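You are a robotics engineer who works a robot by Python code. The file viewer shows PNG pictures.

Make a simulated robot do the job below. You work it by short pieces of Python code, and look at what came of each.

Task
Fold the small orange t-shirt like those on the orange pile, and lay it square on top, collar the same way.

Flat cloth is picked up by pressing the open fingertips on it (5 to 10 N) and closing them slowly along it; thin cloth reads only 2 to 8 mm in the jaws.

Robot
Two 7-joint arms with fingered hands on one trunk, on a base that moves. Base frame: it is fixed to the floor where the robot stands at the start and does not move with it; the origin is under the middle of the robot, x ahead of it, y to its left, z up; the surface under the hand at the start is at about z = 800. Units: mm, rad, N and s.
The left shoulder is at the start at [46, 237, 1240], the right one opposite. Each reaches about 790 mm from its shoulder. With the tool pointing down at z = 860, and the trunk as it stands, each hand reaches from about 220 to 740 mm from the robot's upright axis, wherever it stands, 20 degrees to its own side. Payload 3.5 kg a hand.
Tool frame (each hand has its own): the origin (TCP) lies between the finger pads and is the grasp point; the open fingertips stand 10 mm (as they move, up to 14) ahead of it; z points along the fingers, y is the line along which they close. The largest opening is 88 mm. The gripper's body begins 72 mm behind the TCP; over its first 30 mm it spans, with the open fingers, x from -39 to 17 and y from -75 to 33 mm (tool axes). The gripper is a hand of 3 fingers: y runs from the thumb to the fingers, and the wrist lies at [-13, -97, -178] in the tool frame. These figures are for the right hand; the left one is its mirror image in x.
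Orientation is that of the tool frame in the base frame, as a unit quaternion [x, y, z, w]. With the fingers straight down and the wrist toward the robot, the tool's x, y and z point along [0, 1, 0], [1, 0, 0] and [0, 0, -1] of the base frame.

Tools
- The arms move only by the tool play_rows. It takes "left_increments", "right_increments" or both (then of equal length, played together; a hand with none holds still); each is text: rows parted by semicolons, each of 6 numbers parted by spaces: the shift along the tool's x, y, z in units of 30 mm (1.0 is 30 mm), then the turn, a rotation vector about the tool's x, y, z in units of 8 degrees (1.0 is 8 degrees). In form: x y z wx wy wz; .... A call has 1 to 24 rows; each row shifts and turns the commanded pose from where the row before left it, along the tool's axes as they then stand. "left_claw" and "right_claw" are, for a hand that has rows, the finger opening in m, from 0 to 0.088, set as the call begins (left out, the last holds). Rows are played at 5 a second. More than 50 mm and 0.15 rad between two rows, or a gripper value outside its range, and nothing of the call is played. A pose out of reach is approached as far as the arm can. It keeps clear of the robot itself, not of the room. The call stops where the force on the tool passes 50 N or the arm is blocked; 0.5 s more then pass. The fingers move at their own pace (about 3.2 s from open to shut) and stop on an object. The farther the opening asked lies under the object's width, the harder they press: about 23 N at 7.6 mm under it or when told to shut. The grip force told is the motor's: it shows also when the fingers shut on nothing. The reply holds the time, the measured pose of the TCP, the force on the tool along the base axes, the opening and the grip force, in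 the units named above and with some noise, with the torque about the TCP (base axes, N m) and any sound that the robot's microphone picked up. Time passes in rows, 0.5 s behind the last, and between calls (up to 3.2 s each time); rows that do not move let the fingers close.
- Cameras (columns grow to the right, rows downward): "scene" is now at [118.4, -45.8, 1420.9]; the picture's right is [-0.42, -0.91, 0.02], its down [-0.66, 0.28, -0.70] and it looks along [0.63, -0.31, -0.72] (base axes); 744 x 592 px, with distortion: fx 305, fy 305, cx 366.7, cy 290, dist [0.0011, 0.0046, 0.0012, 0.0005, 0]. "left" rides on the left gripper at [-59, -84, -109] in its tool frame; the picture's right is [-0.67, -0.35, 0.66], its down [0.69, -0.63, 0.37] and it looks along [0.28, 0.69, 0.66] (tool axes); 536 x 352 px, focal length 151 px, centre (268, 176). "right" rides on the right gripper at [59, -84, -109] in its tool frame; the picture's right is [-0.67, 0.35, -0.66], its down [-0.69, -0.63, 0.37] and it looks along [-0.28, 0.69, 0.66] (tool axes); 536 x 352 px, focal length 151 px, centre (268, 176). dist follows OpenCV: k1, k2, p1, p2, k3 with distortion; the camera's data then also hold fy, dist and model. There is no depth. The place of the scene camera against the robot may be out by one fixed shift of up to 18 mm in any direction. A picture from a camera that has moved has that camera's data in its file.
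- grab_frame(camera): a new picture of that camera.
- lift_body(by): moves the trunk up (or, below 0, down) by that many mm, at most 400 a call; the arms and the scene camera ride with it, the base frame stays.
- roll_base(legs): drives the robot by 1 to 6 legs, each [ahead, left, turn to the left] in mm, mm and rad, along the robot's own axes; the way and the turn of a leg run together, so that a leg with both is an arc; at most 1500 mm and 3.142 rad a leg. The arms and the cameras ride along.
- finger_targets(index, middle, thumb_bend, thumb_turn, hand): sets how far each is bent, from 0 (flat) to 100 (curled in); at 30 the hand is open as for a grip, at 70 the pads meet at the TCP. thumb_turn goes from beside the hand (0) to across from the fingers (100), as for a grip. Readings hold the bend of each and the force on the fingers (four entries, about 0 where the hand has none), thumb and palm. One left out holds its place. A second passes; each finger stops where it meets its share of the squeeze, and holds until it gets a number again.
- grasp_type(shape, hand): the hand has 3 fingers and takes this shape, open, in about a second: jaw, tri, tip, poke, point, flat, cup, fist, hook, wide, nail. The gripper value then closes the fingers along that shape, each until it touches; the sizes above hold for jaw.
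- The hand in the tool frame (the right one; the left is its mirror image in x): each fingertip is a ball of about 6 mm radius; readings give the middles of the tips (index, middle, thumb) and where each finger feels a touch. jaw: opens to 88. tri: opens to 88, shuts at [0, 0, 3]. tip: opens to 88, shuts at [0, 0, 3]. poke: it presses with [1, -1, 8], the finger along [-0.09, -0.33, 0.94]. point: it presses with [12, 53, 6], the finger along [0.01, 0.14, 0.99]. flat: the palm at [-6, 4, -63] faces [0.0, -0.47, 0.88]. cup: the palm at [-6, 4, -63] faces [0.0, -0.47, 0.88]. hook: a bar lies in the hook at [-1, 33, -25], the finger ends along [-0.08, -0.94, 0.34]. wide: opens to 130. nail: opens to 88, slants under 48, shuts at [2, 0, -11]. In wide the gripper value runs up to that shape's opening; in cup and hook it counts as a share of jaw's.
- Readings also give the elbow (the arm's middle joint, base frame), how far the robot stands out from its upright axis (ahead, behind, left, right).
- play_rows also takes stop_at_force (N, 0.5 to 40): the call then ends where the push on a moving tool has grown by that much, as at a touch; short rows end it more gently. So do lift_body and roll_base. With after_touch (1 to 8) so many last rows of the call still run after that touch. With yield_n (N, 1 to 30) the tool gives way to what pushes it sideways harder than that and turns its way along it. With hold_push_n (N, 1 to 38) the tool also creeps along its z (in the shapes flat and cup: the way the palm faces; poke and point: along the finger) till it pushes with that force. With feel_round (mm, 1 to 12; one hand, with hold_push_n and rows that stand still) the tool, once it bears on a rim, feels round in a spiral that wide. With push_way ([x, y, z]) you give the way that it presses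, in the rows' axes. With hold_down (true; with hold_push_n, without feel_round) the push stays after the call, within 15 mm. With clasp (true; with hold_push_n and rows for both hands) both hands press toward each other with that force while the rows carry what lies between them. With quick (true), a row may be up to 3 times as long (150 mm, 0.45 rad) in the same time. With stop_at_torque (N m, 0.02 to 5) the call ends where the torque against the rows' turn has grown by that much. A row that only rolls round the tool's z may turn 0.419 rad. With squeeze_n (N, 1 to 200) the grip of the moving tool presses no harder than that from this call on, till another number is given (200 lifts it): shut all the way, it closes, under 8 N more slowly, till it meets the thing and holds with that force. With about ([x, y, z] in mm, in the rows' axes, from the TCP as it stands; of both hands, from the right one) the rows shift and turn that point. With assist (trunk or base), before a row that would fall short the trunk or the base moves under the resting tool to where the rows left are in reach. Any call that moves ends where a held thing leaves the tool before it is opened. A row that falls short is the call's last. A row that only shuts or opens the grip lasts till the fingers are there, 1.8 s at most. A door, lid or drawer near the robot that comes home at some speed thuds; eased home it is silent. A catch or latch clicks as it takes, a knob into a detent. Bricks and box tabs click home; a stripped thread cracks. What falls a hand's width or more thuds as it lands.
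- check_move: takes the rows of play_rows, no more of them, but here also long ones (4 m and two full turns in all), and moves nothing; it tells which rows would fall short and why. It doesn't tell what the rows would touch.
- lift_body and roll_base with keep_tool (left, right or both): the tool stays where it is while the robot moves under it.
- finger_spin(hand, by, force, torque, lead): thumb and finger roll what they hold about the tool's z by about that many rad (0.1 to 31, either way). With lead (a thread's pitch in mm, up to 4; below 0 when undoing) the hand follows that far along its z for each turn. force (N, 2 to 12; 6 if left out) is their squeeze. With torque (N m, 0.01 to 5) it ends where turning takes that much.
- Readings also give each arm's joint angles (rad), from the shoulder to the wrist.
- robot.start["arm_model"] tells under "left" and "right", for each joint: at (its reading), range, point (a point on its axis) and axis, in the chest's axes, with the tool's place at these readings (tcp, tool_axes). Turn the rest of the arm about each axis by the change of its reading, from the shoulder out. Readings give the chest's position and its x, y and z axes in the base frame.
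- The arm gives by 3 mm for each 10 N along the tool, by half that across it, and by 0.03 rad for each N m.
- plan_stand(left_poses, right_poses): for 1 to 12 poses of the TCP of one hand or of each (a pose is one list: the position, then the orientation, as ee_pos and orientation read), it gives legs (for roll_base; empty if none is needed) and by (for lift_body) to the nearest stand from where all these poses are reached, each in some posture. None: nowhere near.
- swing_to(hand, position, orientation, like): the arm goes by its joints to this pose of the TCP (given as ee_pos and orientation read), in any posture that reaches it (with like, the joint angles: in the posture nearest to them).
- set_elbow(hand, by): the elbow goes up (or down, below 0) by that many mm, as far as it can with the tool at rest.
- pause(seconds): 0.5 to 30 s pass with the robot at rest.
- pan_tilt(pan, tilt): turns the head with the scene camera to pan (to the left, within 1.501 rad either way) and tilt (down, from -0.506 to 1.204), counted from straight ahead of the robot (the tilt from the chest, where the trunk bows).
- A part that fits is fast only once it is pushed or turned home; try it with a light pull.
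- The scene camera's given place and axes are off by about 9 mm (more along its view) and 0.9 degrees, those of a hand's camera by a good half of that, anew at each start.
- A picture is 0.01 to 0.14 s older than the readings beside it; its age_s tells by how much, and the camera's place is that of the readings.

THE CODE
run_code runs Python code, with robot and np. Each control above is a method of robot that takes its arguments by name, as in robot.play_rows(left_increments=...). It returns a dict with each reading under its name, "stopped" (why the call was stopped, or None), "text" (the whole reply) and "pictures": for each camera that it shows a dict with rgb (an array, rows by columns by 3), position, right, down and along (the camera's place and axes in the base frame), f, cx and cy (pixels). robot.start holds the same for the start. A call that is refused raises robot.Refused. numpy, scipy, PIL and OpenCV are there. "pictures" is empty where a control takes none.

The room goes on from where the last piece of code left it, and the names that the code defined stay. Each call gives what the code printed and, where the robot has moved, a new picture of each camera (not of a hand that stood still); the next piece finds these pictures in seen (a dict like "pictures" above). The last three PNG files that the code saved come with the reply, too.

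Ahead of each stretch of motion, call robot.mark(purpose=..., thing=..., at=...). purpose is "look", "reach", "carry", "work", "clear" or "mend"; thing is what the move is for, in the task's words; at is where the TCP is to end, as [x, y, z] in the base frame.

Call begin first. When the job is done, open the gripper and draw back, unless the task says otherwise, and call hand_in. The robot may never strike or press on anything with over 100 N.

Request:
begin()

```text
The code runs in /workdir/runs/start0.
time_s: 0.0
left_ee_pos: [468.1, 41.9, 1065.0]
left_orientation: [0.706, 0.708, 0.0, 0.0]
left_wrist_force: [0.0, 0.0, 0.0]
left_moment: [0.0, 0.0, 0.0]
left_opening: 87.7
left_finger_force: 0.1
left_shape: jaw
left_bend: [30.0, 30.0, 30.0, 97.0]
left_finger forces: [0.0, 0.1, 0.0, 0.0, 0.1, 0.0]
left_fingertips: [[-5.4, 48.7, 2.0], [8.2, 49.8, 3.3], [0.6, -50.4, 0.8]]
left_joint angles: [1.105, 0.508, -0.789, 1.983, 1.511, -2.398, 2.121]
left_elbow: [316.0, 312.0, 1125.0]
right_ee_pos: [374.8, -356.9, 1146.4]
right_orientation: [0.707, 0.707, 0.0, 0.0]
right_wrist_force: [0.0, 0.0, 0.0]
right_moment: [0.0, 0.0, 0.0]
right_opening: 87.7
right_finger_force: 0.0
right_shape: jaw
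right_bend: [30.0, 30.0, 30.0, 97.0]
right_finger forces: [0.0, 0.0, 0.1, 0.1, 0.0, 0.0]
right_fingertips: [[4.7, 48.6, 2.1], [-9.0, 49.4, 3.2], [0.3, -50.7, 0.6]]
right_joint angles: [0.375, 2.33, -0.356, 2.318, 1.855, -0.689, 0.979]
right_elbow: [27.0, -465.0, 1433.0]
trunk travel left (down, up): [-307.0, 148.0]
robot x, y, heading: [-0.1, 1.1, -0.002]
stands out: [530.0, 230.0, 380.0, 540.0]
chest position: [-9.7, -1.3, 1231.4]
chest axes: [[0.9981, 0.0001, -0.0614], [0.0, 1.0, 0.0011], [0.0614, -0.0011, 0.9981]]
head pan, tilt: [-0.431, 0.742]
at 0 s; pictures: scene, right, left
```

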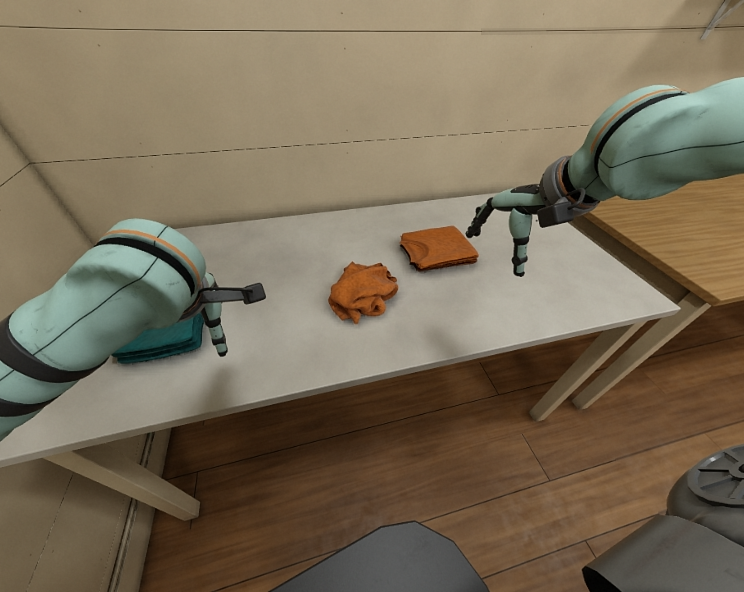

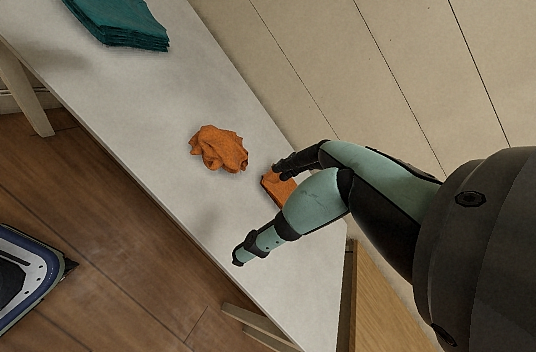

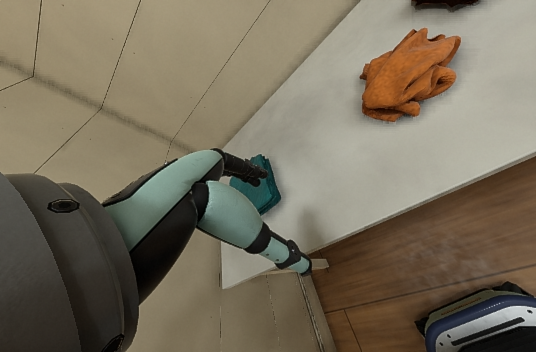

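```python
import numpy as np, cv2, os, json
from PIL import Image
print(robot.start.keys())
for k,v in robot.start['pictures'].items():
    print(k,{a:(b if a!='rgb' else b.shape) for a,b in v.items()})
print(robot.start['arm_model'])
def crop(pic,box,s,name):
    im=Image.fromarray(pic['rgb']).crop(box)
    im=im.resize((im.width*s,im.height*s),Image.BICUBIC); im.save(name)
P=robot.start['pictures']
crop(P['scene'],(300,200,510,340),6,'a.png')
crop(P['left'],(330,0,500,140),6,'b.png')
crop(P['right'],(170,100,320,220),7,'c.png')
print(os.listdir('.'))
```

```text
dict_keys(['stopped', 'text', 'time_s', 'left_ee_pos', 'left_orientation', 'left_wrist_force', 'left_moment', 'left_opening', 'left_finger_force', 'left_shape', 'left_bend', 'left_finger forces', 'left_fingertips', 'left_joint angles', 'left_elbow', 'right_ee_pos', 'right_orientation', 'right_wrist_force', 'right_moment', 'right_opening', 'right_finger_force', 'right_shape', 'right_bend', 'right_finger forces', 'right_fingertips', 'right_joint angles', 'right_elbow', 'trunk travel left (down, up)', 'robot x, y, heading', 'stands out', 'chest position', 'chest axes', 'head pan, tilt', 'pictures', 'arm_model'])
scene {'position': array([ 118.4,  -45.8, 1420.9]), 'right': array([-0.4177, -0.9082,  0.0247]), 'down': array([-0.6581,  0.2837, -0.6975]), 'along': array([ 0.6264, -0.3076, -0.7162]), 'f': 305.0, 'cx': 366.7, 'cy': 290.0, 'fy': 305.0, 'dist': array([0.0011, 0.0046, 0.0012, 0.0005, 0.    ]), 'model': 'radial', 'age_s': 0.119, 'rgb': (592, 744, 3)}
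right {'position': array([ 290.3, -297.4, 1255.8]), 'right': array([ 0.3497, -0.6687,  0.6561]), 'down': array([-0.6282, -0.687 , -0.3653]), 'along': array([ 0.6951, -0.2845, -0.6603]), 'f': 150.8, 'cx': 268.0, 'cy': 176.0, 'age_s': 0.123, 'rgb': (352, 536, 3)}
left {'position': array([ 385.3,  -16.9, 1174.4]), 'right': array([-0.3463, -0.6723, -0.6543]), 'down': array([-0.6315,  0.6828, -0.3673]), 'along': array([ 0.6937,  0.2861, -0.661 ]), 'f': 150.8, 'cx': 268.0, 'cy': 176.0, 'age_s': 0.102, 'rgb': (352, 536, 3)}
{'left': {'at': [1.10514, 0.50789, -0.78941, 1.98234, 1.51111, -2.39756, 2.11988], 'range': [[-1.15192, 2.96706], [-0.40143, 2.56563], [-2.56563, 2.56563], [0.03491, 2.51327], [-2.86234, 2.86234], [-2.86234, 2.86234], [-3.00197, 3.00197]], 'point': [[37.6, 174.3, 0.9], [55.3, 238.5, 11.4], [134.4, 268.0, -20.9], [331.7, 312.9, -86.6], [365.4, 230.4, -51.0], [376.9, 57.2, 36.4], [412.8, 57.1, -5.3]], 'axis': [[0.0005, -0.9557, -0.2945], [0.4473, -0.2632, 0.8548], [-0.875, -0.3266, 0.3574], [-0.1872, -0.4525, -0.8719], [-0.0591, 0.8912, -0.4498], [-0.8868, 0.4506, -0.1027], [-0.6511, 0.0015, 0.759]], 'slides': [False, False, False, False, False, False, False], 'tcp': [484.9, 44.1, -134.9], 'tool_axes': [[-0.0012, 1.0, -0.003], [0.998, 0.0013, 0.0633], [0.0633, -0.0029, -0.998]]}, 'right': {'at': [0.37559, 2.33054, -0.35657, 2.31745, 1.85494, -0.68923, 0.97826], 'range': [[-1.15192, 2.96706], [-0.40143, 2.56563], [-2.56563, 2.56563], [0.03491, 2.51327], [-2.86234, 2.86234], [-2.86234, 2.86234], [-3.00197, 3.00197]], 'point': [[37.5, -171.7, 1.3], [44.8, -238.7, 2.7], [30.0, -304.9, 62.3], [23.9, -463.4, 204.2], [116.2, -444.8, 185.7], [278.6, -366.9, 112.6], [314.4, -366.9, 70.9]], 'axis': [[-0.0006, -0.955, 0.2965], [-0.9296, -0.1087, -0.3521], [-0.1641, -0.7334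, 0.6597], [0.0152, 0.6668, 0.7451], [0.8354, 0.4011, -0.3759], [0.8709, -0.4834, 0.089], [0.6513, -0.0012, -0.7589]], 'slides': [False, False, False, False, False, False, False], 'tcp': [386.5, -354.4, -58.7], 'tool_axes': [[-0.0001, 1.0, -0.0016], [0.998, 0.0002, 0.0634], [0.0634, -0.0016, -0.998]]}}
['now.json', '.link', '.new', 'a.png', '.mark', 'c.png', '.shown', 'printed.txt', 'pics', 'b.png']
at 0 s; pictures: a.png, b.png, c.png
```

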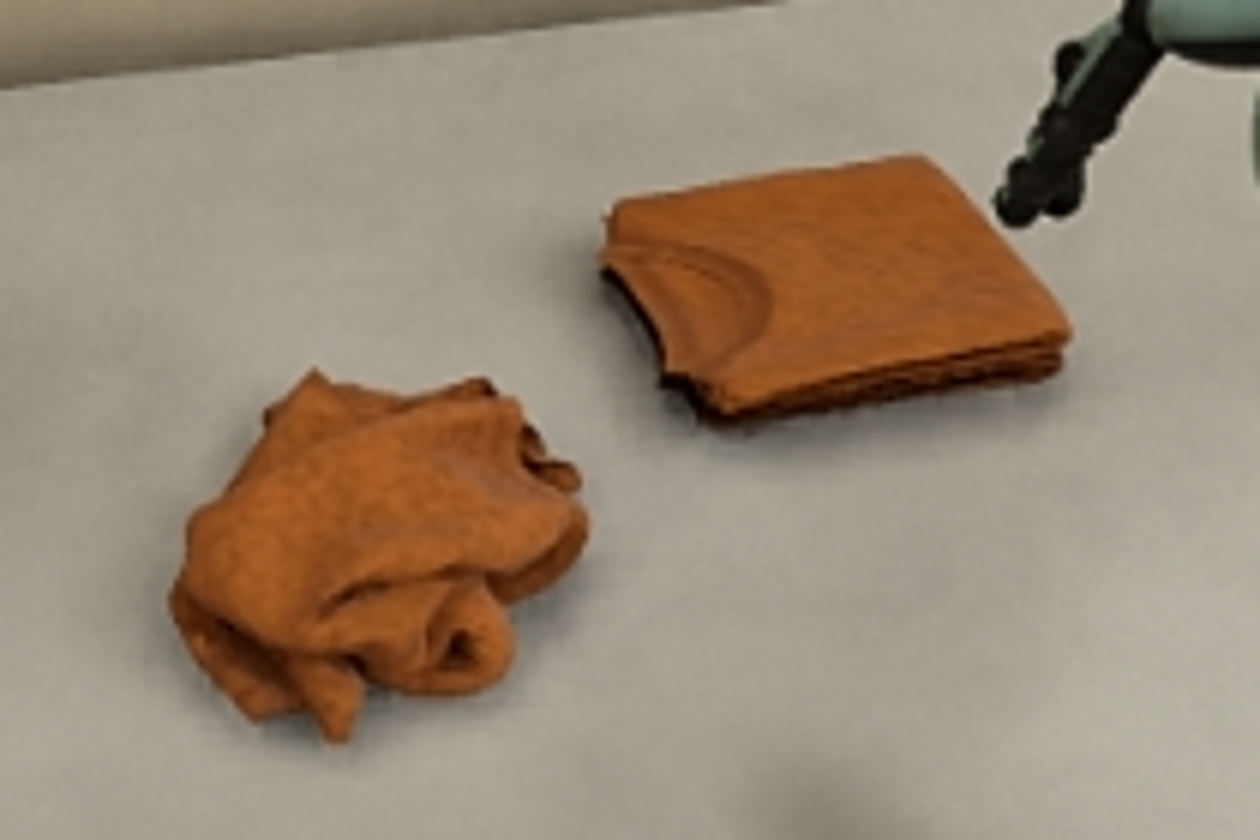

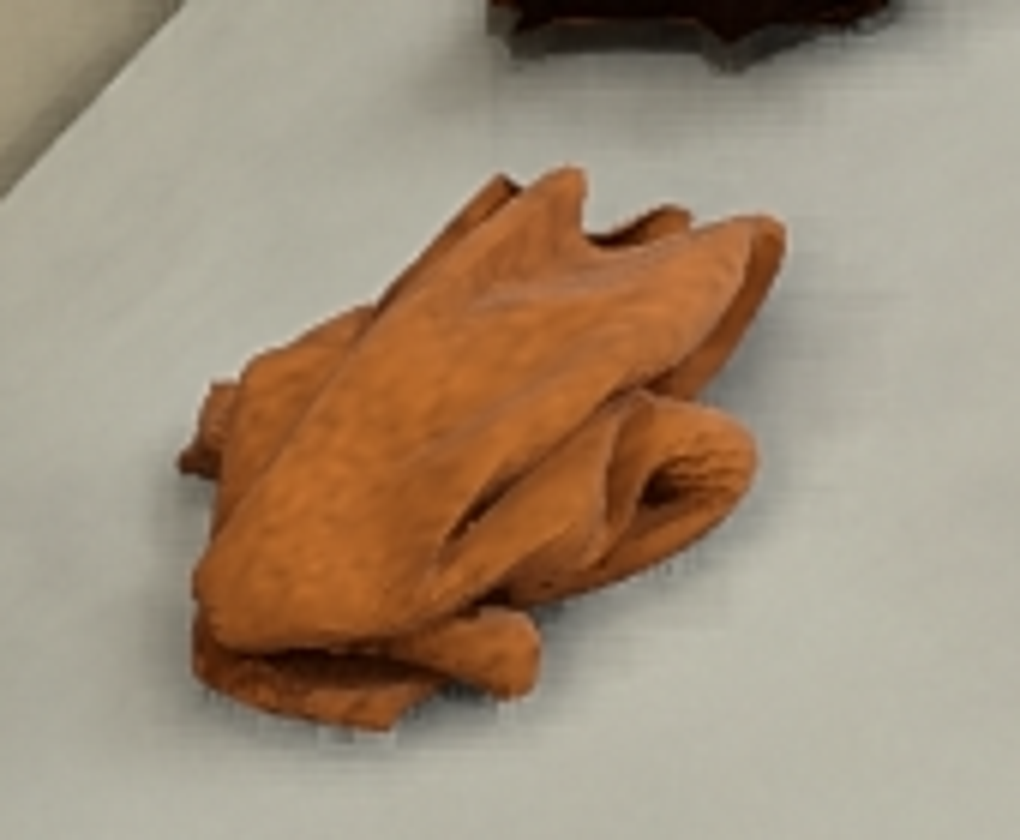

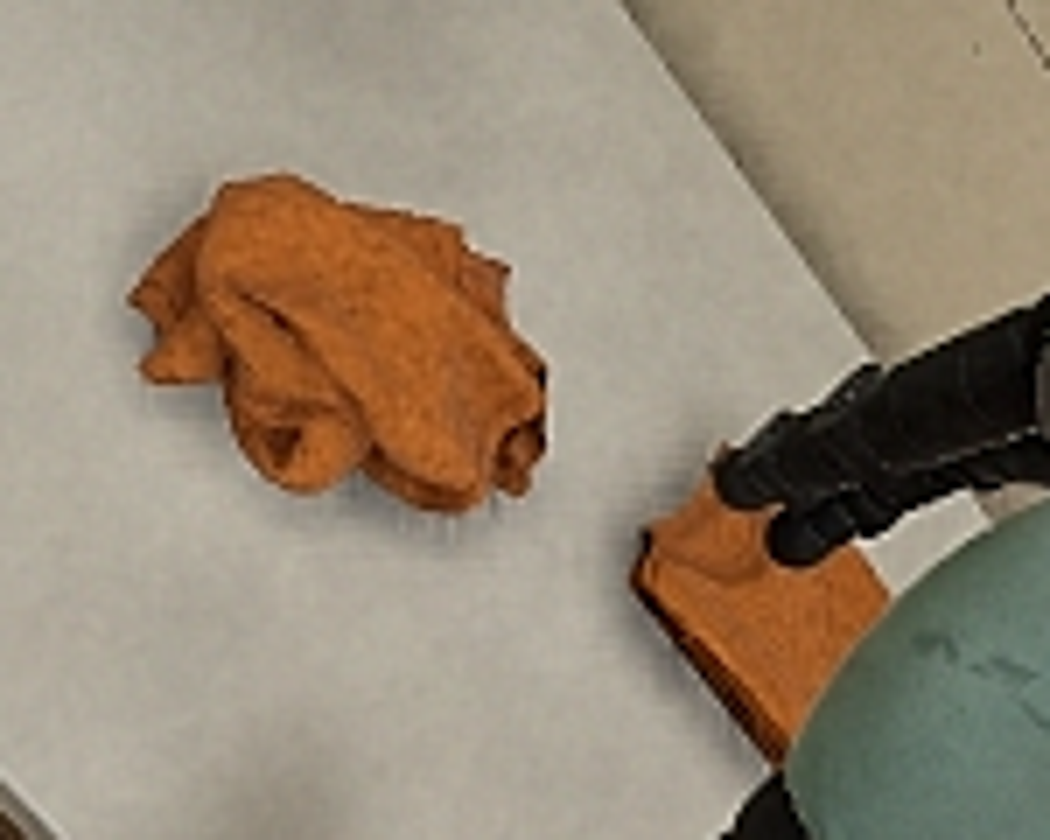

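```python
from scipy.spatial.transform import Rotation as Rot
from PIL import ImageDraw
def ray(pic,u,v):
    x=(u-pic['cx'])/pic['f']; y=(v-pic['cy'])/pic.get('fy',pic['f'])
    if 'dist' in pic and pic['dist'] is not None:
        K=np.array([[pic['f'],0,pic['cx']],[0,pic.get('fy',pic['f']),pic['cy']],[0,0,1.]])
        x,y=cv2.undistortPoints(np.array([[[u,v]]],float),K,np.array(pic['dist'],float))[0,0]
    d=x*np.array(pic['right'])+y*np.array(pic['down'])+np.array(pic['along'])
    return np.array(pic['position'],float),d/np.linalg.norm(d)
def onz(pic,u,v,z=800):
    o,d=ray(pic,u,v); return o+d*(z-o[2])/d[2]
def proj(pic,X):
    X=np.asarray(X,float); d=X-np.array(pic['position'])
    zc=d@np.array(pic['along']); x=(d@np.array(pic['right']))/zc; y=(d@np.array(pic['down']))/zc
    if 'dist' in pic and pic['dist'] is not None:
        k1,k2,p1,p2,k3=pic['dist']; r2=x*x+y*y; rad=1+k1*r2+k2*r2*r2+k3*r2**3
        x,y=x*rad+2*p1*x*y+p2*(r2+2*x*x), y*rad+p1*(r2+2*y*y)+2*p2*x*y
    u=pic['cx']+pic['f']*x; v=pic['cy']+pic.get('fy',pic['f'])*y
    u=np.where(zc>0,u,-1e4)
    return np.stack([u,v],-1)
def tri(*obs):
    A=np.zeros((3,3));b=np.zeros(3);R=[]
    for pic,u,v in obs:
        o,d=ray(pic,u,v); M=np.eye(3)-np.outer(d,d); A+=M;b+=M@o;R.append((o,M))
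    X=np.linalg.solve(A,b)
    return X.round(1),[round(float(np.linalg.norm(M@(X-o))),1) for o,M in R]
def ortho(pic,xr,yr,z=800,s=2,name=None,grid=50,pts=None):
    # up = +x, left = +y
    xs=np.arange(xr[1],xr[0],-1/s); ys=np.arange(yr[1],yr[0],-1/s)
    Y,X=np.meshgrid(ys,xs); W=np.stack([X,Y,np.full_like(X,z)],-1)
    uv=proj(pic,W).astype(np.float32)
    im=cv2.remap(pic['rgb'],uv[...,0],uv[...,1],cv2.INTER_CUBIC)
    I=Image.fromarray(im); D=ImageDraw.Draw(I,'RGBA')
    if grid:
        for x in np.arange(np.ceil(xr[0]/grid)*grid,xr[1],grid):
            r=(xr[1]-x)*s; D.line([(0,r),(I.width,r)],fill=(0,0,255,60)); D.text((2,r),str(int(x)),fill=(0,0,255,255))
        for y in np.arange(np.ceil(yr[0]/grid)*grid,yr[1],grid):
            c=(yr[1]-y)*s; D.line([(c,0),(c,I.height)],fill=(0,0,255,60)); D.text((c+2,2),str(int(y)),fill=(0,0,255,255))
    if pts is not None:
        for p in pts:
            c=(yr[1]-p[1])*s; r=(xr[1]-p[0])*s; D.ellipse([c-4,r-4,c+4,r+4],outline=(0,255,0,255))
    if name: I.save(name)
    return I
ortho(P['scene'],(200,1100),(-1100,650),800,0.8,'a.png',100)
ortho(P['left'],(200,1100),(-1100,650),800,0.8,'b.png',100)
ortho(P['right'],(200,1100),(-1100,650),800,0.8,'c.png',100)
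print(tri((P['scene'],300+338/6,200+738/6),(P['left'],330+525/6,690/6),(P['right'],170+145/7,100+375/7)))
print(tri((P['scene'],300+255/6,200+720/6),(P['left'],330+388/6,728/6),(P['right'],170+130/7,100+298/7)))
print(tri((P['scene'],300+515/6,200+402/6),(P['left'],330+575/6,170/6),(P['right'],170+540/7,100+400/7)))
```

```text
(array([ 570.6, -227.3,  810. ]), [14.5, 6.5, 8.5])
(array([ 591.8, -197.9,  813.8]), [15.1, 6.9, 8.8])
(array([ 676.6, -360.3,  868.2]), [15.9, 6.9, 10.2])
at 0 s; pictures: a.png, b.png, c.png
```

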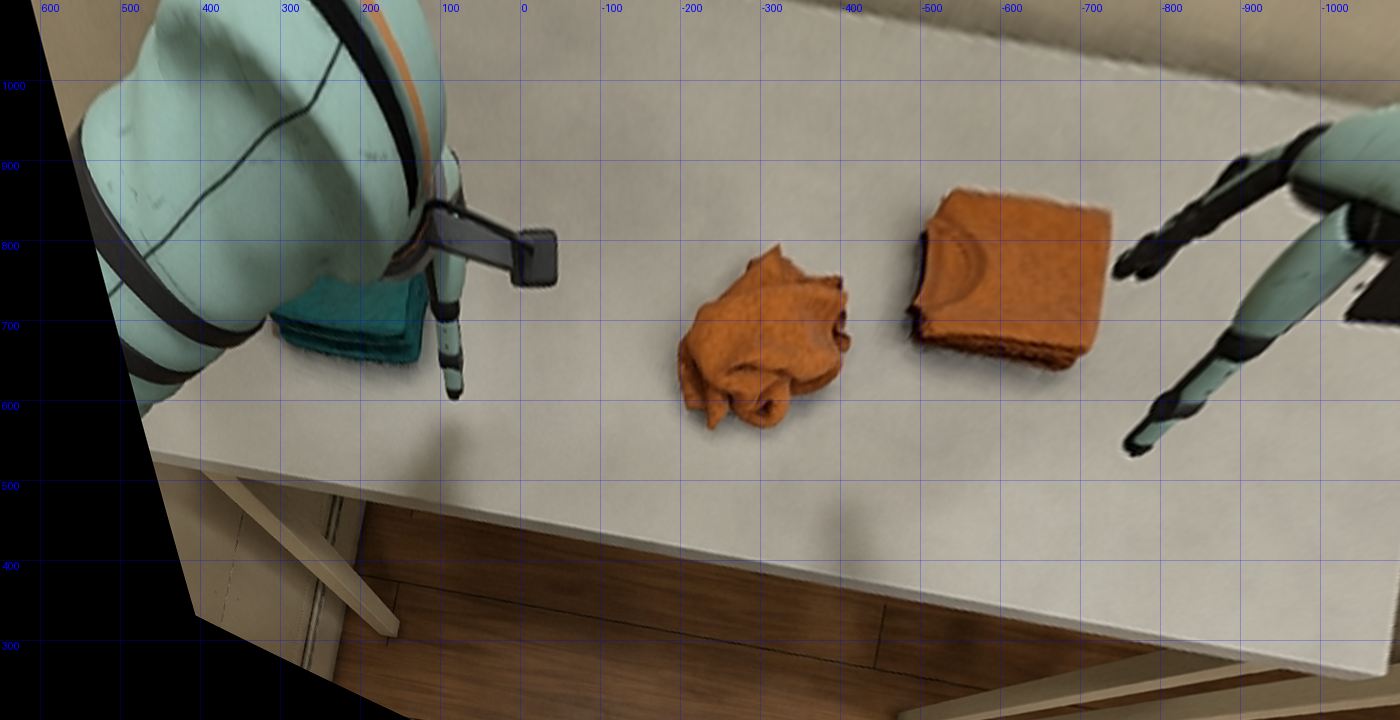

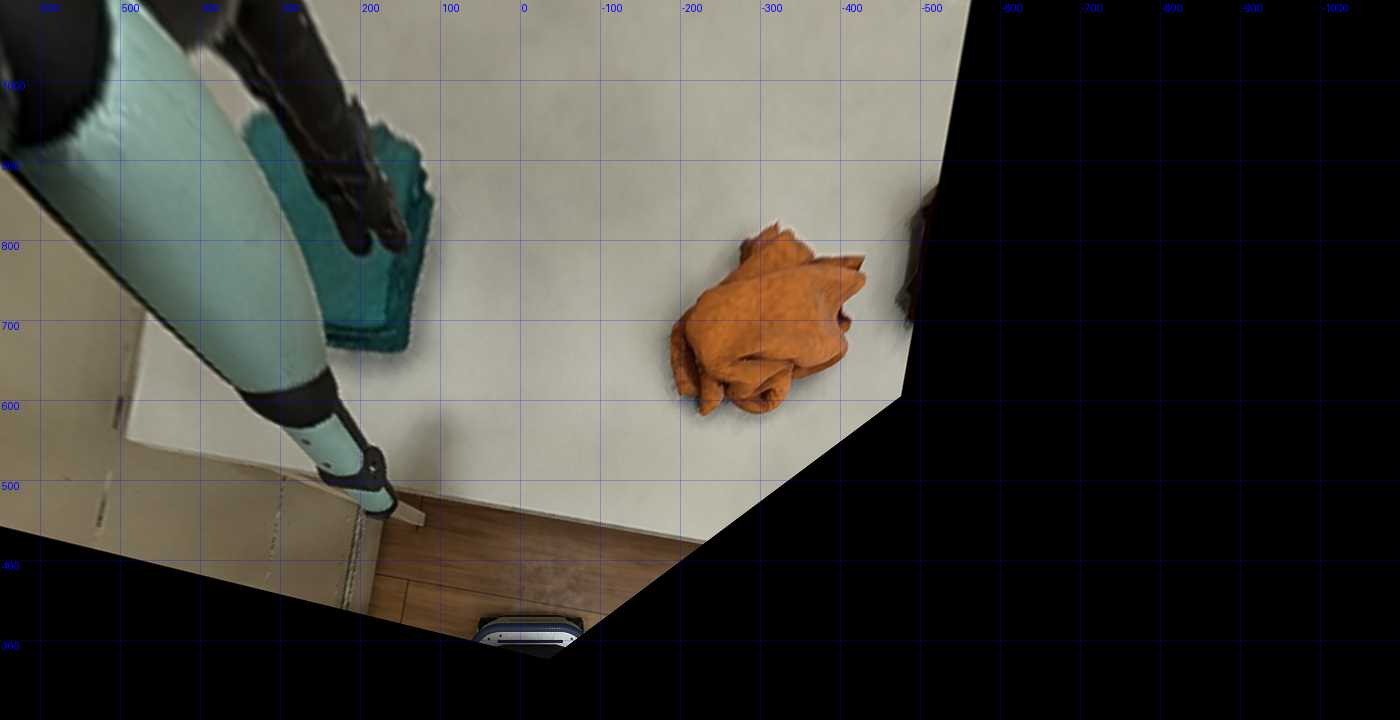

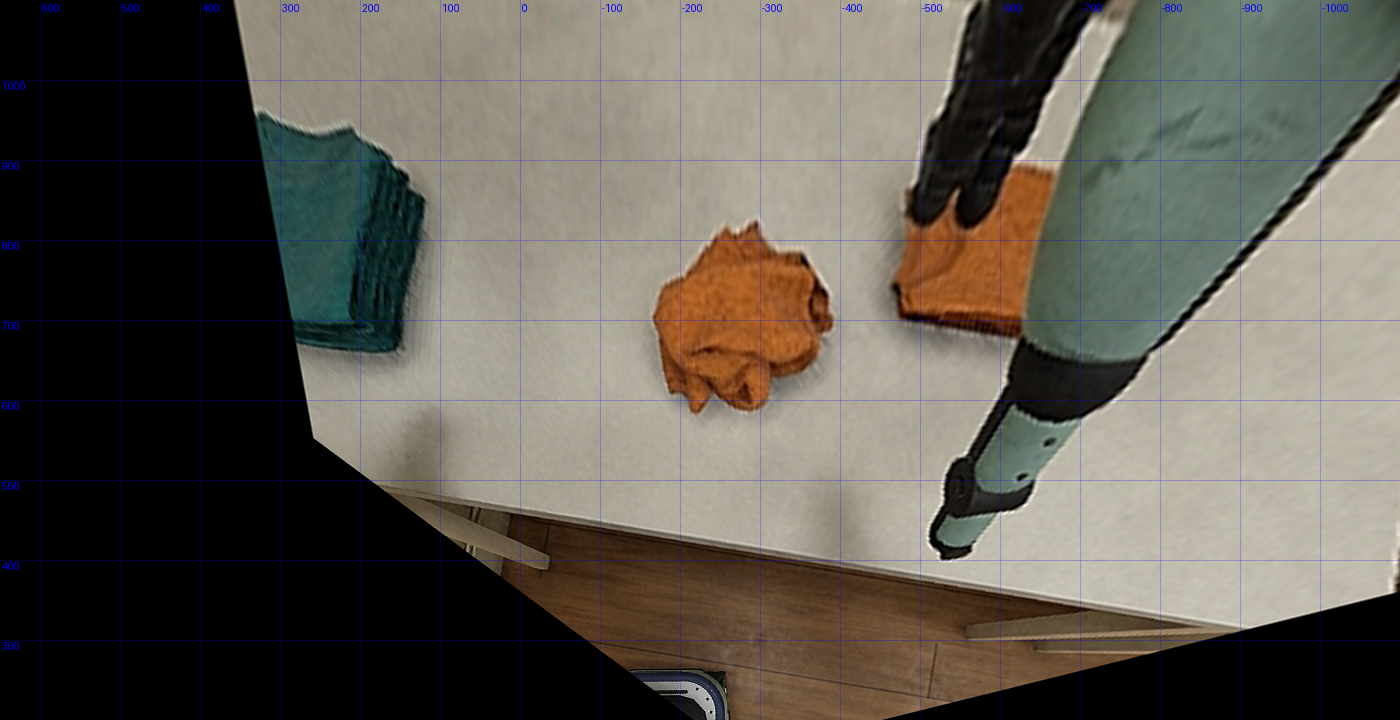

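```python
TH=np.radians(-10.2)
Rw=Rot.from_euler('z',TH).as_matrix()
def W2B(p): return np.asarray(p,float)@Rw.T
def B2W(p): return np.asarray(p,float)@Rw
def picW(pic):
    q=dict(pic)
    for k in ('position','right','down','along'): q[k]=B2W(pic[k])
    return q
robot.mark(purpose="reach",thing="small orange t-shirt",at=[680,-290,860])
r=robot.roll_base(legs=[[166,-55,-0.176]])
print(r['text'])
r=robot.pan_tilt(pan=-0.15,tilt=0.9)
print(r['text'])
```

```text
time_s: 2.0
left_ee_pos: [629.0, -114.5, 1063.8]
left_orientation: [0.767, 0.641, 0.0, -0.002]
left_wrist_force: [-1.3, 0.3, -0.2]
left_moment: [0.01, -0.17, 0.06]
left_opening: 87.7
left_finger_force: 0.1
left_shape: jaw
left_bend: [30.0, 30.0, 30.0, 97.0]
left_finger forces: [0.0, 0.1, 0.1, 0.1, 0.1, 0.0]
left_fingertips: [[-5.4, 48.7, 2.0], [8.2, 49.8, 3.3], [0.6, -50.4, 0.8]]
left_joint angles: [1.107, 0.508, -0.791, 1.981, 1.513, -2.398, 2.121]
left_elbow: [526.0, 179.0, 1125.0]
right_ee_pos: [465.8, -490.2, 1145.3]
right_orientation: [0.768, 0.641, 0.0, -0.002]
right_wrist_force: [-0.2, -0.3, 1.0]
right_moment: [0.0, 0.04, 0.02]
right_opening: 87.7
right_finger_force: 0.2
right_shape: jaw
right_bend: [30.0, 30.0, 30.0, 97.0]
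right_finger forces: [0.0, 0.0, 0.1, 0.1, 0.0, 0.1]
right_fingertips: [[4.7, 48.6, 2.1], [-9.0, 49.4, 3.2], [0.3, -50.7, 0.6]]
right_joint angles: [0.375, 2.328, -0.356, 2.314, 1.861, -0.691, 0.974]
right_elbow: [102.0, -533.0, 1433.0]
trunk travel left (down, up): [-307.0, 148.0]
robot x, y, heading: [161.1, -64.4, -0.182]
stands out: [530.0, 260.0, 380.0, 540.0]
chest position: [151.4, -71.3, 1231.3]
chest axes: [[0.9818, -0.1789, -0.0635], [0.1794, 0.9838, 0.0018], [0.0621, -0.0132, 0.998]]
head pan, tilt: [-0.431, 0.742]
time_s: 3.2
left_ee_pos: [626.8, -113.3, 1064.8]
left_orientation: [0.768, 0.641, -0.001, -0.001]
left_wrist_force: [0.4, 0.2, 0.2]
left_moment: [0.14, 0.06, 0.05]
left_opening: 87.7
left_finger_force: 0.1
left_shape: jaw
left_bend: [30.0, 30.0, 30.0, 97.0]
left_finger forces: [0.1, 0.0, 0.0, 0.1, 0.1, 0.1]
left_fingertips: [[-5.4, 48.7, 2.0], [8.2, 49.8, 3.3], [0.6, -50.4, 0.8]]
left_joint angles: [1.107, 0.508, -0.791, 1.981, 1.513, -2.398, 2.121]
left_elbow: [526.0, 179.0, 1125.0]
right_ee_pos: [463.5, -488.9, 1146.6]
right_orientation: [0.768, 0.641, 0.0, -0.001]
right_wrist_force: [1.2, 0.8, 0.3]
right_moment: [0.0, 0.08, -0.1]
right_opening: 87.7
right_finger_force: 0.0
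right_shape: jaw
right_bend: [30.0, 30.0, 30.0, 97.0]
right_finger forces: [0.1, 0.0, 0.0, 0.0, 0.0, 0.0]
right_fingertips: [[4.7, 48.6, 2.1], [-9.0, 49.4, 3.2], [0.3, -50.7, 0.6]]
right_joint angles: [0.377, 2.33, -0.358, 2.316, 1.861, -0.691, 0.974]
right_elbow: [102.0, -533.0, 1433.0]
trunk travel left (down, up): [-307.0, 148.0]
robot x, y, heading: [161.0, -64.3, -0.182]
stands out: [530.0, 260.0, 380.0, 540.0]
chest position: [149.1, -69.9, 1231.4]
chest axes: [[0.9819, -0.179, -0.0614], [0.1794, 0.9838, 0.0011], [0.0602, -0.0121, 0.9981]]
head pan, tilt: [-0.15, 0.901]
at 3 s; pictures: scene, right, left
```

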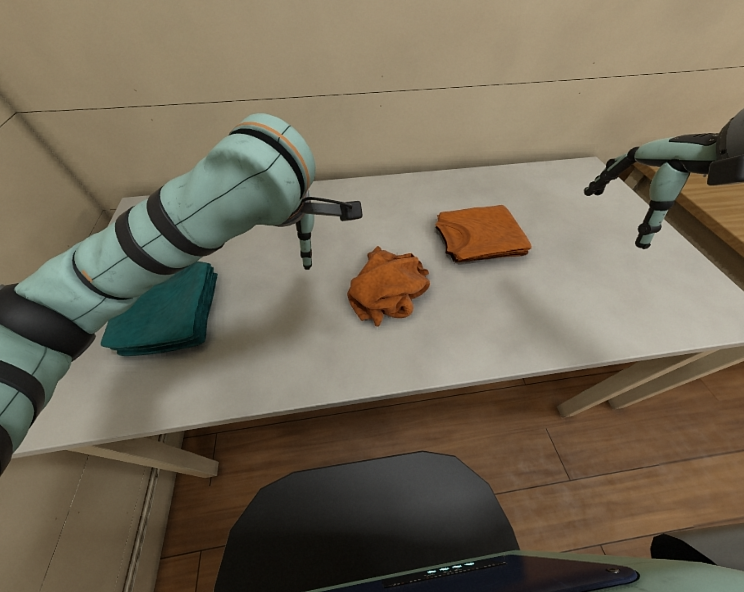

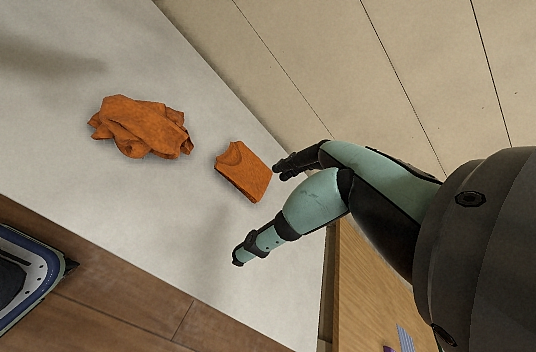

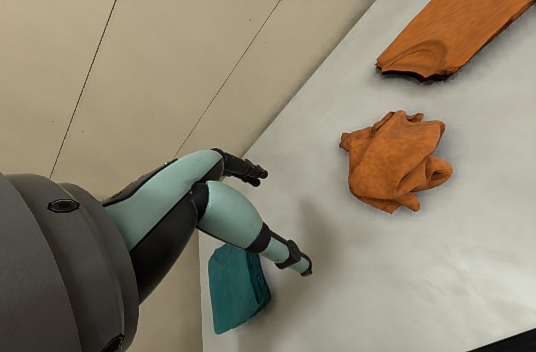

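```python
def snap(cam,n=6):
    ims=[];pic=None
    for i in range(n):
        g=robot.grab_frame(camera=cam)
        pic=g['pictures'][cam]; ims.append(pic['rgb'].astype(np.float32))
    q=picW(pic); q['rgb']=np.clip(np.mean(ims,0),0,255).astype(np.uint8)
    global last; last=g
    return q
def enh(I,gain=1.0):
    a=np.asarray(I).astype(np.float32)
    b=cv2.GaussianBlur(a,(0,0),14)
    a=np.clip(a+gain*(a-b),0,255)
    return Image.fromarray(a.astype(np.uint8))
def cropE(pic,box,s,name,gain=0.8,ticks=True):
    im=Image.fromarray(pic['rgb']).crop(box)
    im=im.resize((int(im.width*s),int(im.height*s)),Image.LANCZOS); im=enh(im,gain)
    if ticks:
        D=ImageDraw.Draw(im); st=20 if s>=3 else 50
        for u in range((box[0]//st+1)*st,box[2],st):
            c=(u+.5-box[0])*s; D.line([(c,0),(c,8)],fill=(0,0,255)); D.text((c+2,8),str(u),fill=(0,0,255))
        for v in range((box[1]//st+1)*st,box[3],st):
            c=(v+.5-box[1])*s; D.line([(0,c),(8,c)],fill=(0,0,255)); D.text((10,c-5),str(v),fill=(0,0,255))
    if name: im.save(name)
    return im
import time
t=time.time()
S1={c:snap(c) for c in ('scene','left','right')}
print(time.time()-t, last.keys())
cropE(S1['scene'],(335,190,545,335),6,'a.png')
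cropE(S1['left'],(325,0,536,225),5,'b.png')
cropE(S1['right'],(75,80,285,215),6,'c.png')
```

```text
5.404715061187744 dict_keys(['stopped', 'text', 'taken', 'pictures'])
at 3 s; pictures: a.png, b.png, c.png
```

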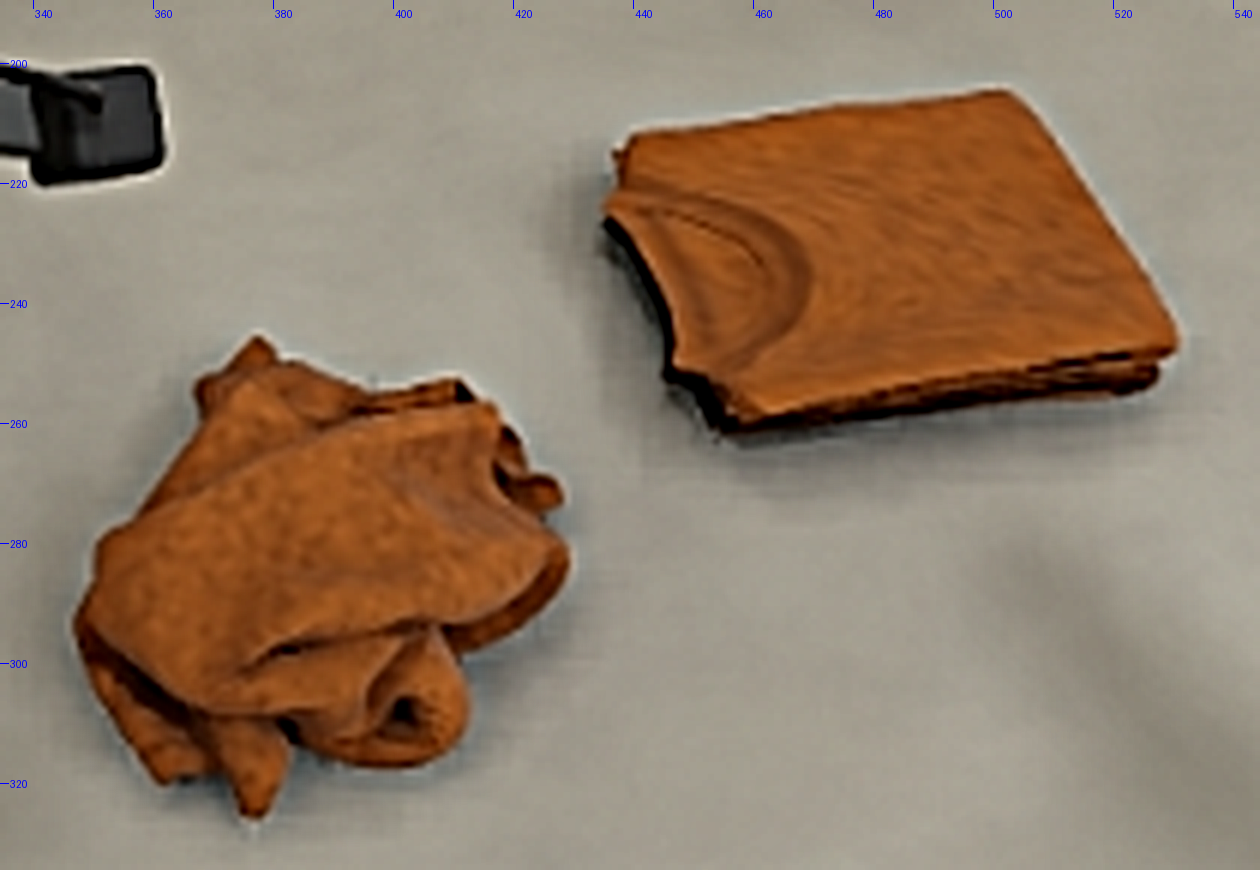

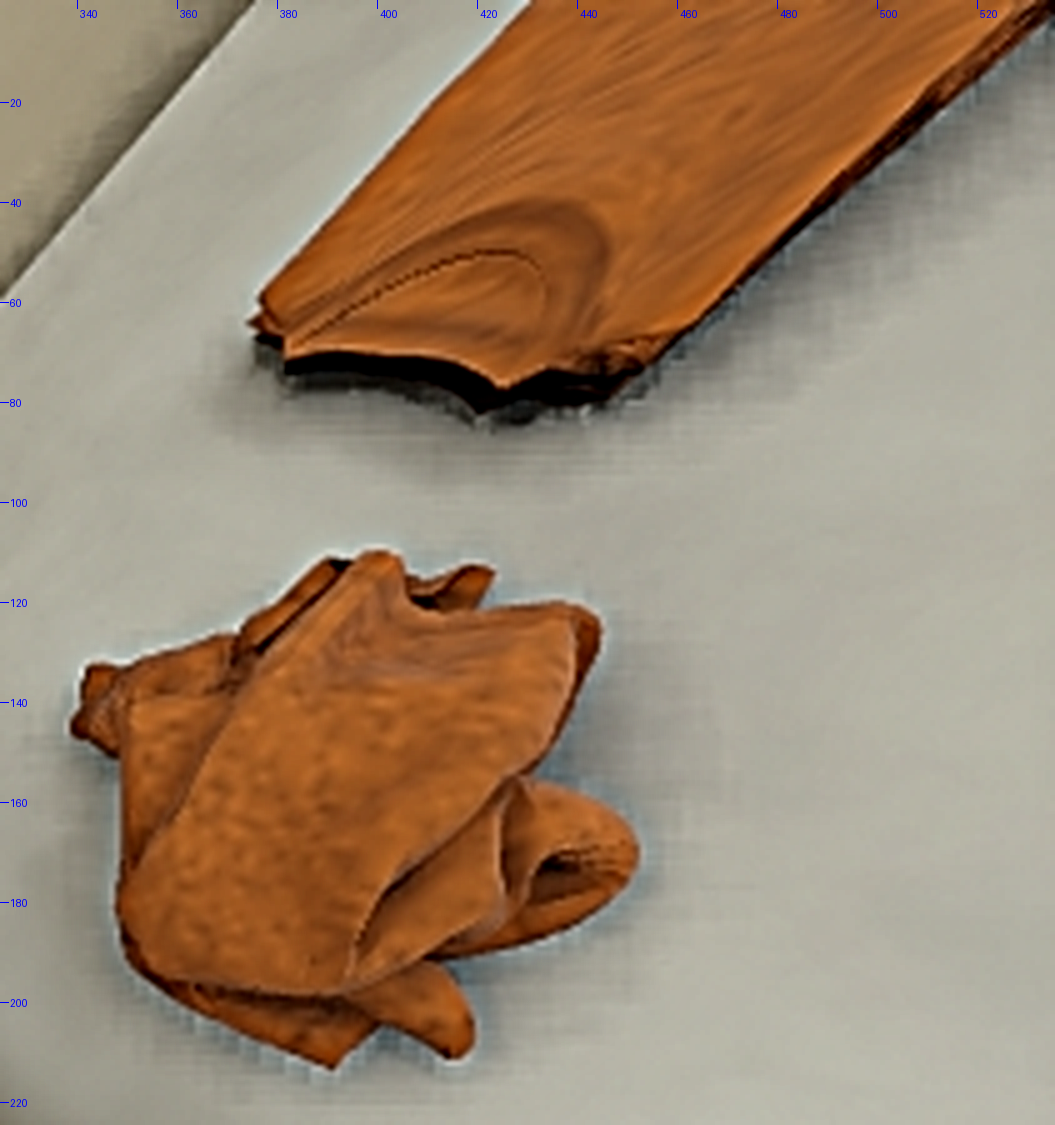

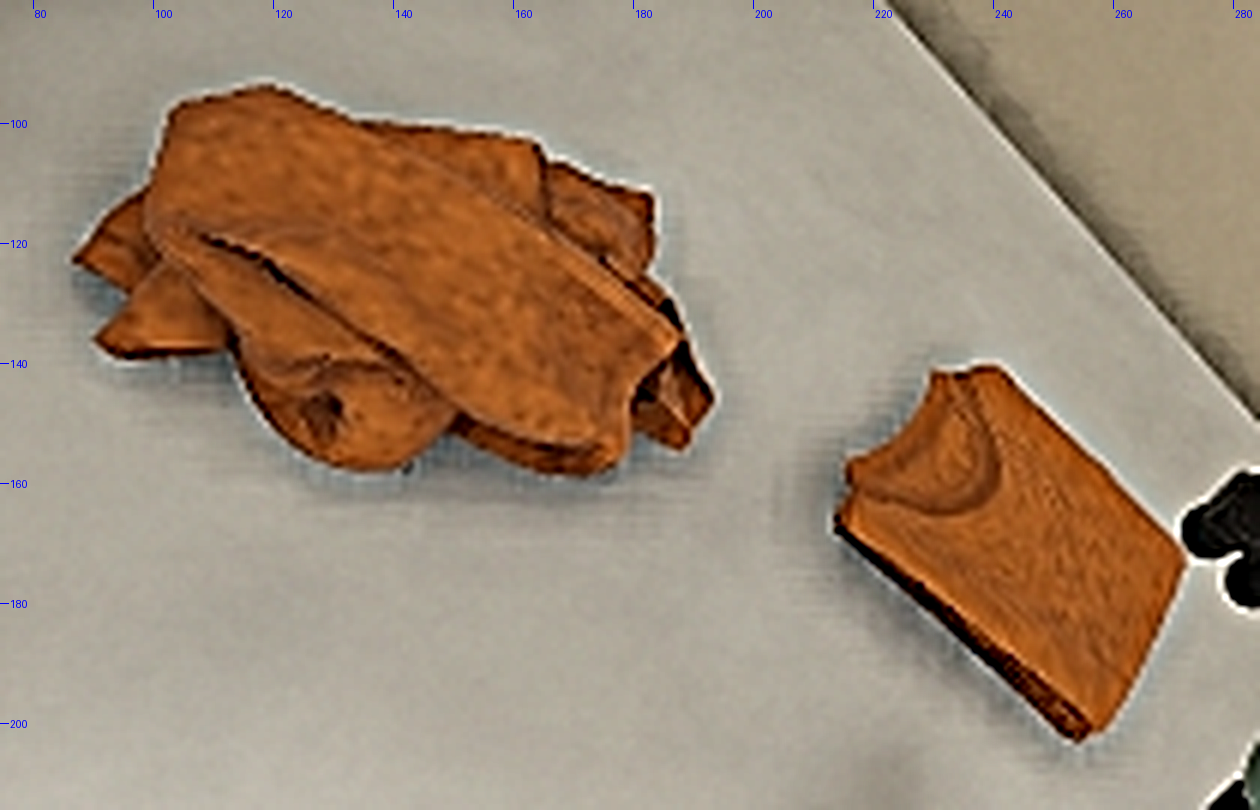

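```python
S0={c:picW(P[c]) for c in P}
R0=robot.start; R1=r
def pose(rd,h):
    p=B2W(rd[h+'_ee_pos']); R=Rw.T@Rot.from_quat(rd[h+'_orientation']).as_matrix(); return p,R
def tips(rd,h):
    p,R=pose(rd,h); return p+np.array(rd[h+'_fingertips'])@R.T
def patch(pic,uv,half=16,s=10,marks=()):
    u0,v0=int(round(uv[0]))-half,int(round(uv[1]))-half
    im=Image.fromarray(pic['rgb']).crop((u0,v0,u0+2*half,v0+2*half))
    a=np.asarray(im).astype(np.float32); a=255*(a/255)**0.6
    im=Image.fromarray(a.astype(np.uint8)).resize((2*half*s,2*half*s),Image.BICUBIC)
    D=ImageDraw.Draw(im)
    for m in marks:
        c=(m[0]+.5-u0)*s; rr=(m[1]+.5-v0)*s; R_=m[2]*s if len(m)>2 else 3
        D.ellipse([c-R_,rr-R_,c+R_,rr+R_],outline=(255,0,0))
    for u in range((u0//5+1)*5,u0+2*half,5):
        c=(u+.5-u0)*s; D.line([(c,0),(c,6)],fill=(0,0,255)); D.text((c-8,6),str(u),fill=(0,0,255))
    for v in range((v0//5+1)*5,v0+2*half,5):
        c=(v+.5-v0)*s; D.line([(0,c),(6,c)],fill=(0,0,255)); D.text((8,c-5),str(v),fill=(0,0,255))
    return im
def sheet(ims,ncol,name):
    w=max(i.width for i in ims);h=max(i.height for i in ims); n=len(ims)
    S=Image.new('RGB',(w*ncol+4*(ncol-1),(h+4)*((n+ncol-1)//ncol)),(255,255,255))
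    for k,i in enumerate(ims): S.paste(i,((k%ncol)*(w+4),(k//ncol)*(h+4)))
    S.save(name)
def tipmarks(pic,T):
    uv=proj(pic,T); d=(T-pic['position'])@pic['along']
    return [(u,v,6*pic['f']/dd) for (u,v),dd in zip(uv,d)]
ims=[]
for S,rd in ((S0,R0),(S1,R1)):
    for h,idx in (('right',0),('right',2),('left',2)):
        m=tipmarks(S['scene'],tips(rd,h)); print(h,np.round(m,1).tolist())
        ims.append(patch(S['scene'],m[idx],18,10,m))
sheet(ims,3,'a.png')
ims=[]
for h in ('right','left'):
    m=tipmarks(S1[h],tips(R1,h)); print(h,np.round(m,1).tolist())
    for idx in (0,2): ims.append(patch(S1[h],m[idx],22,10,m))
sheet(ims,2,'b.png')
```

```text
right [[457.6, 230.3, 3.8], [464.1, 228.7, 3.7], [504.0, 267.1, 4.3]]
right [[457.6, 230.3, 3.8], [464.1, 228.7, 3.7], [504.0, 267.1, 4.3]]
left [[208.0, 297.0, 3.8], [198.9, 299.6, 3.8], [209.8, 346.5, 4.4]]
right [[574.5, 187.2, 4.4], [583.0, 186.7, 4.3], [623.9, 237.8, 5.1]]
right [[574.5, 187.2, 4.4], [583.0, 186.7, 4.3], [623.9, 237.8, 5.1]]
left [[297.5, 214.6, 3.6], [289.3, 215.6, 3.6], [294.6, 259.8, 4.1]]
right [[276.2, 171.6, 5.0], [283.0, 179.3, 4.8], [240.2, 255.7, 8.0]]
left [[261.0, 171.2, 5.0], [254.2, 178.8, 4.9], [296.2, 257.1, 8.1]]
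at 3 s; pictures: a.png, b.png
```

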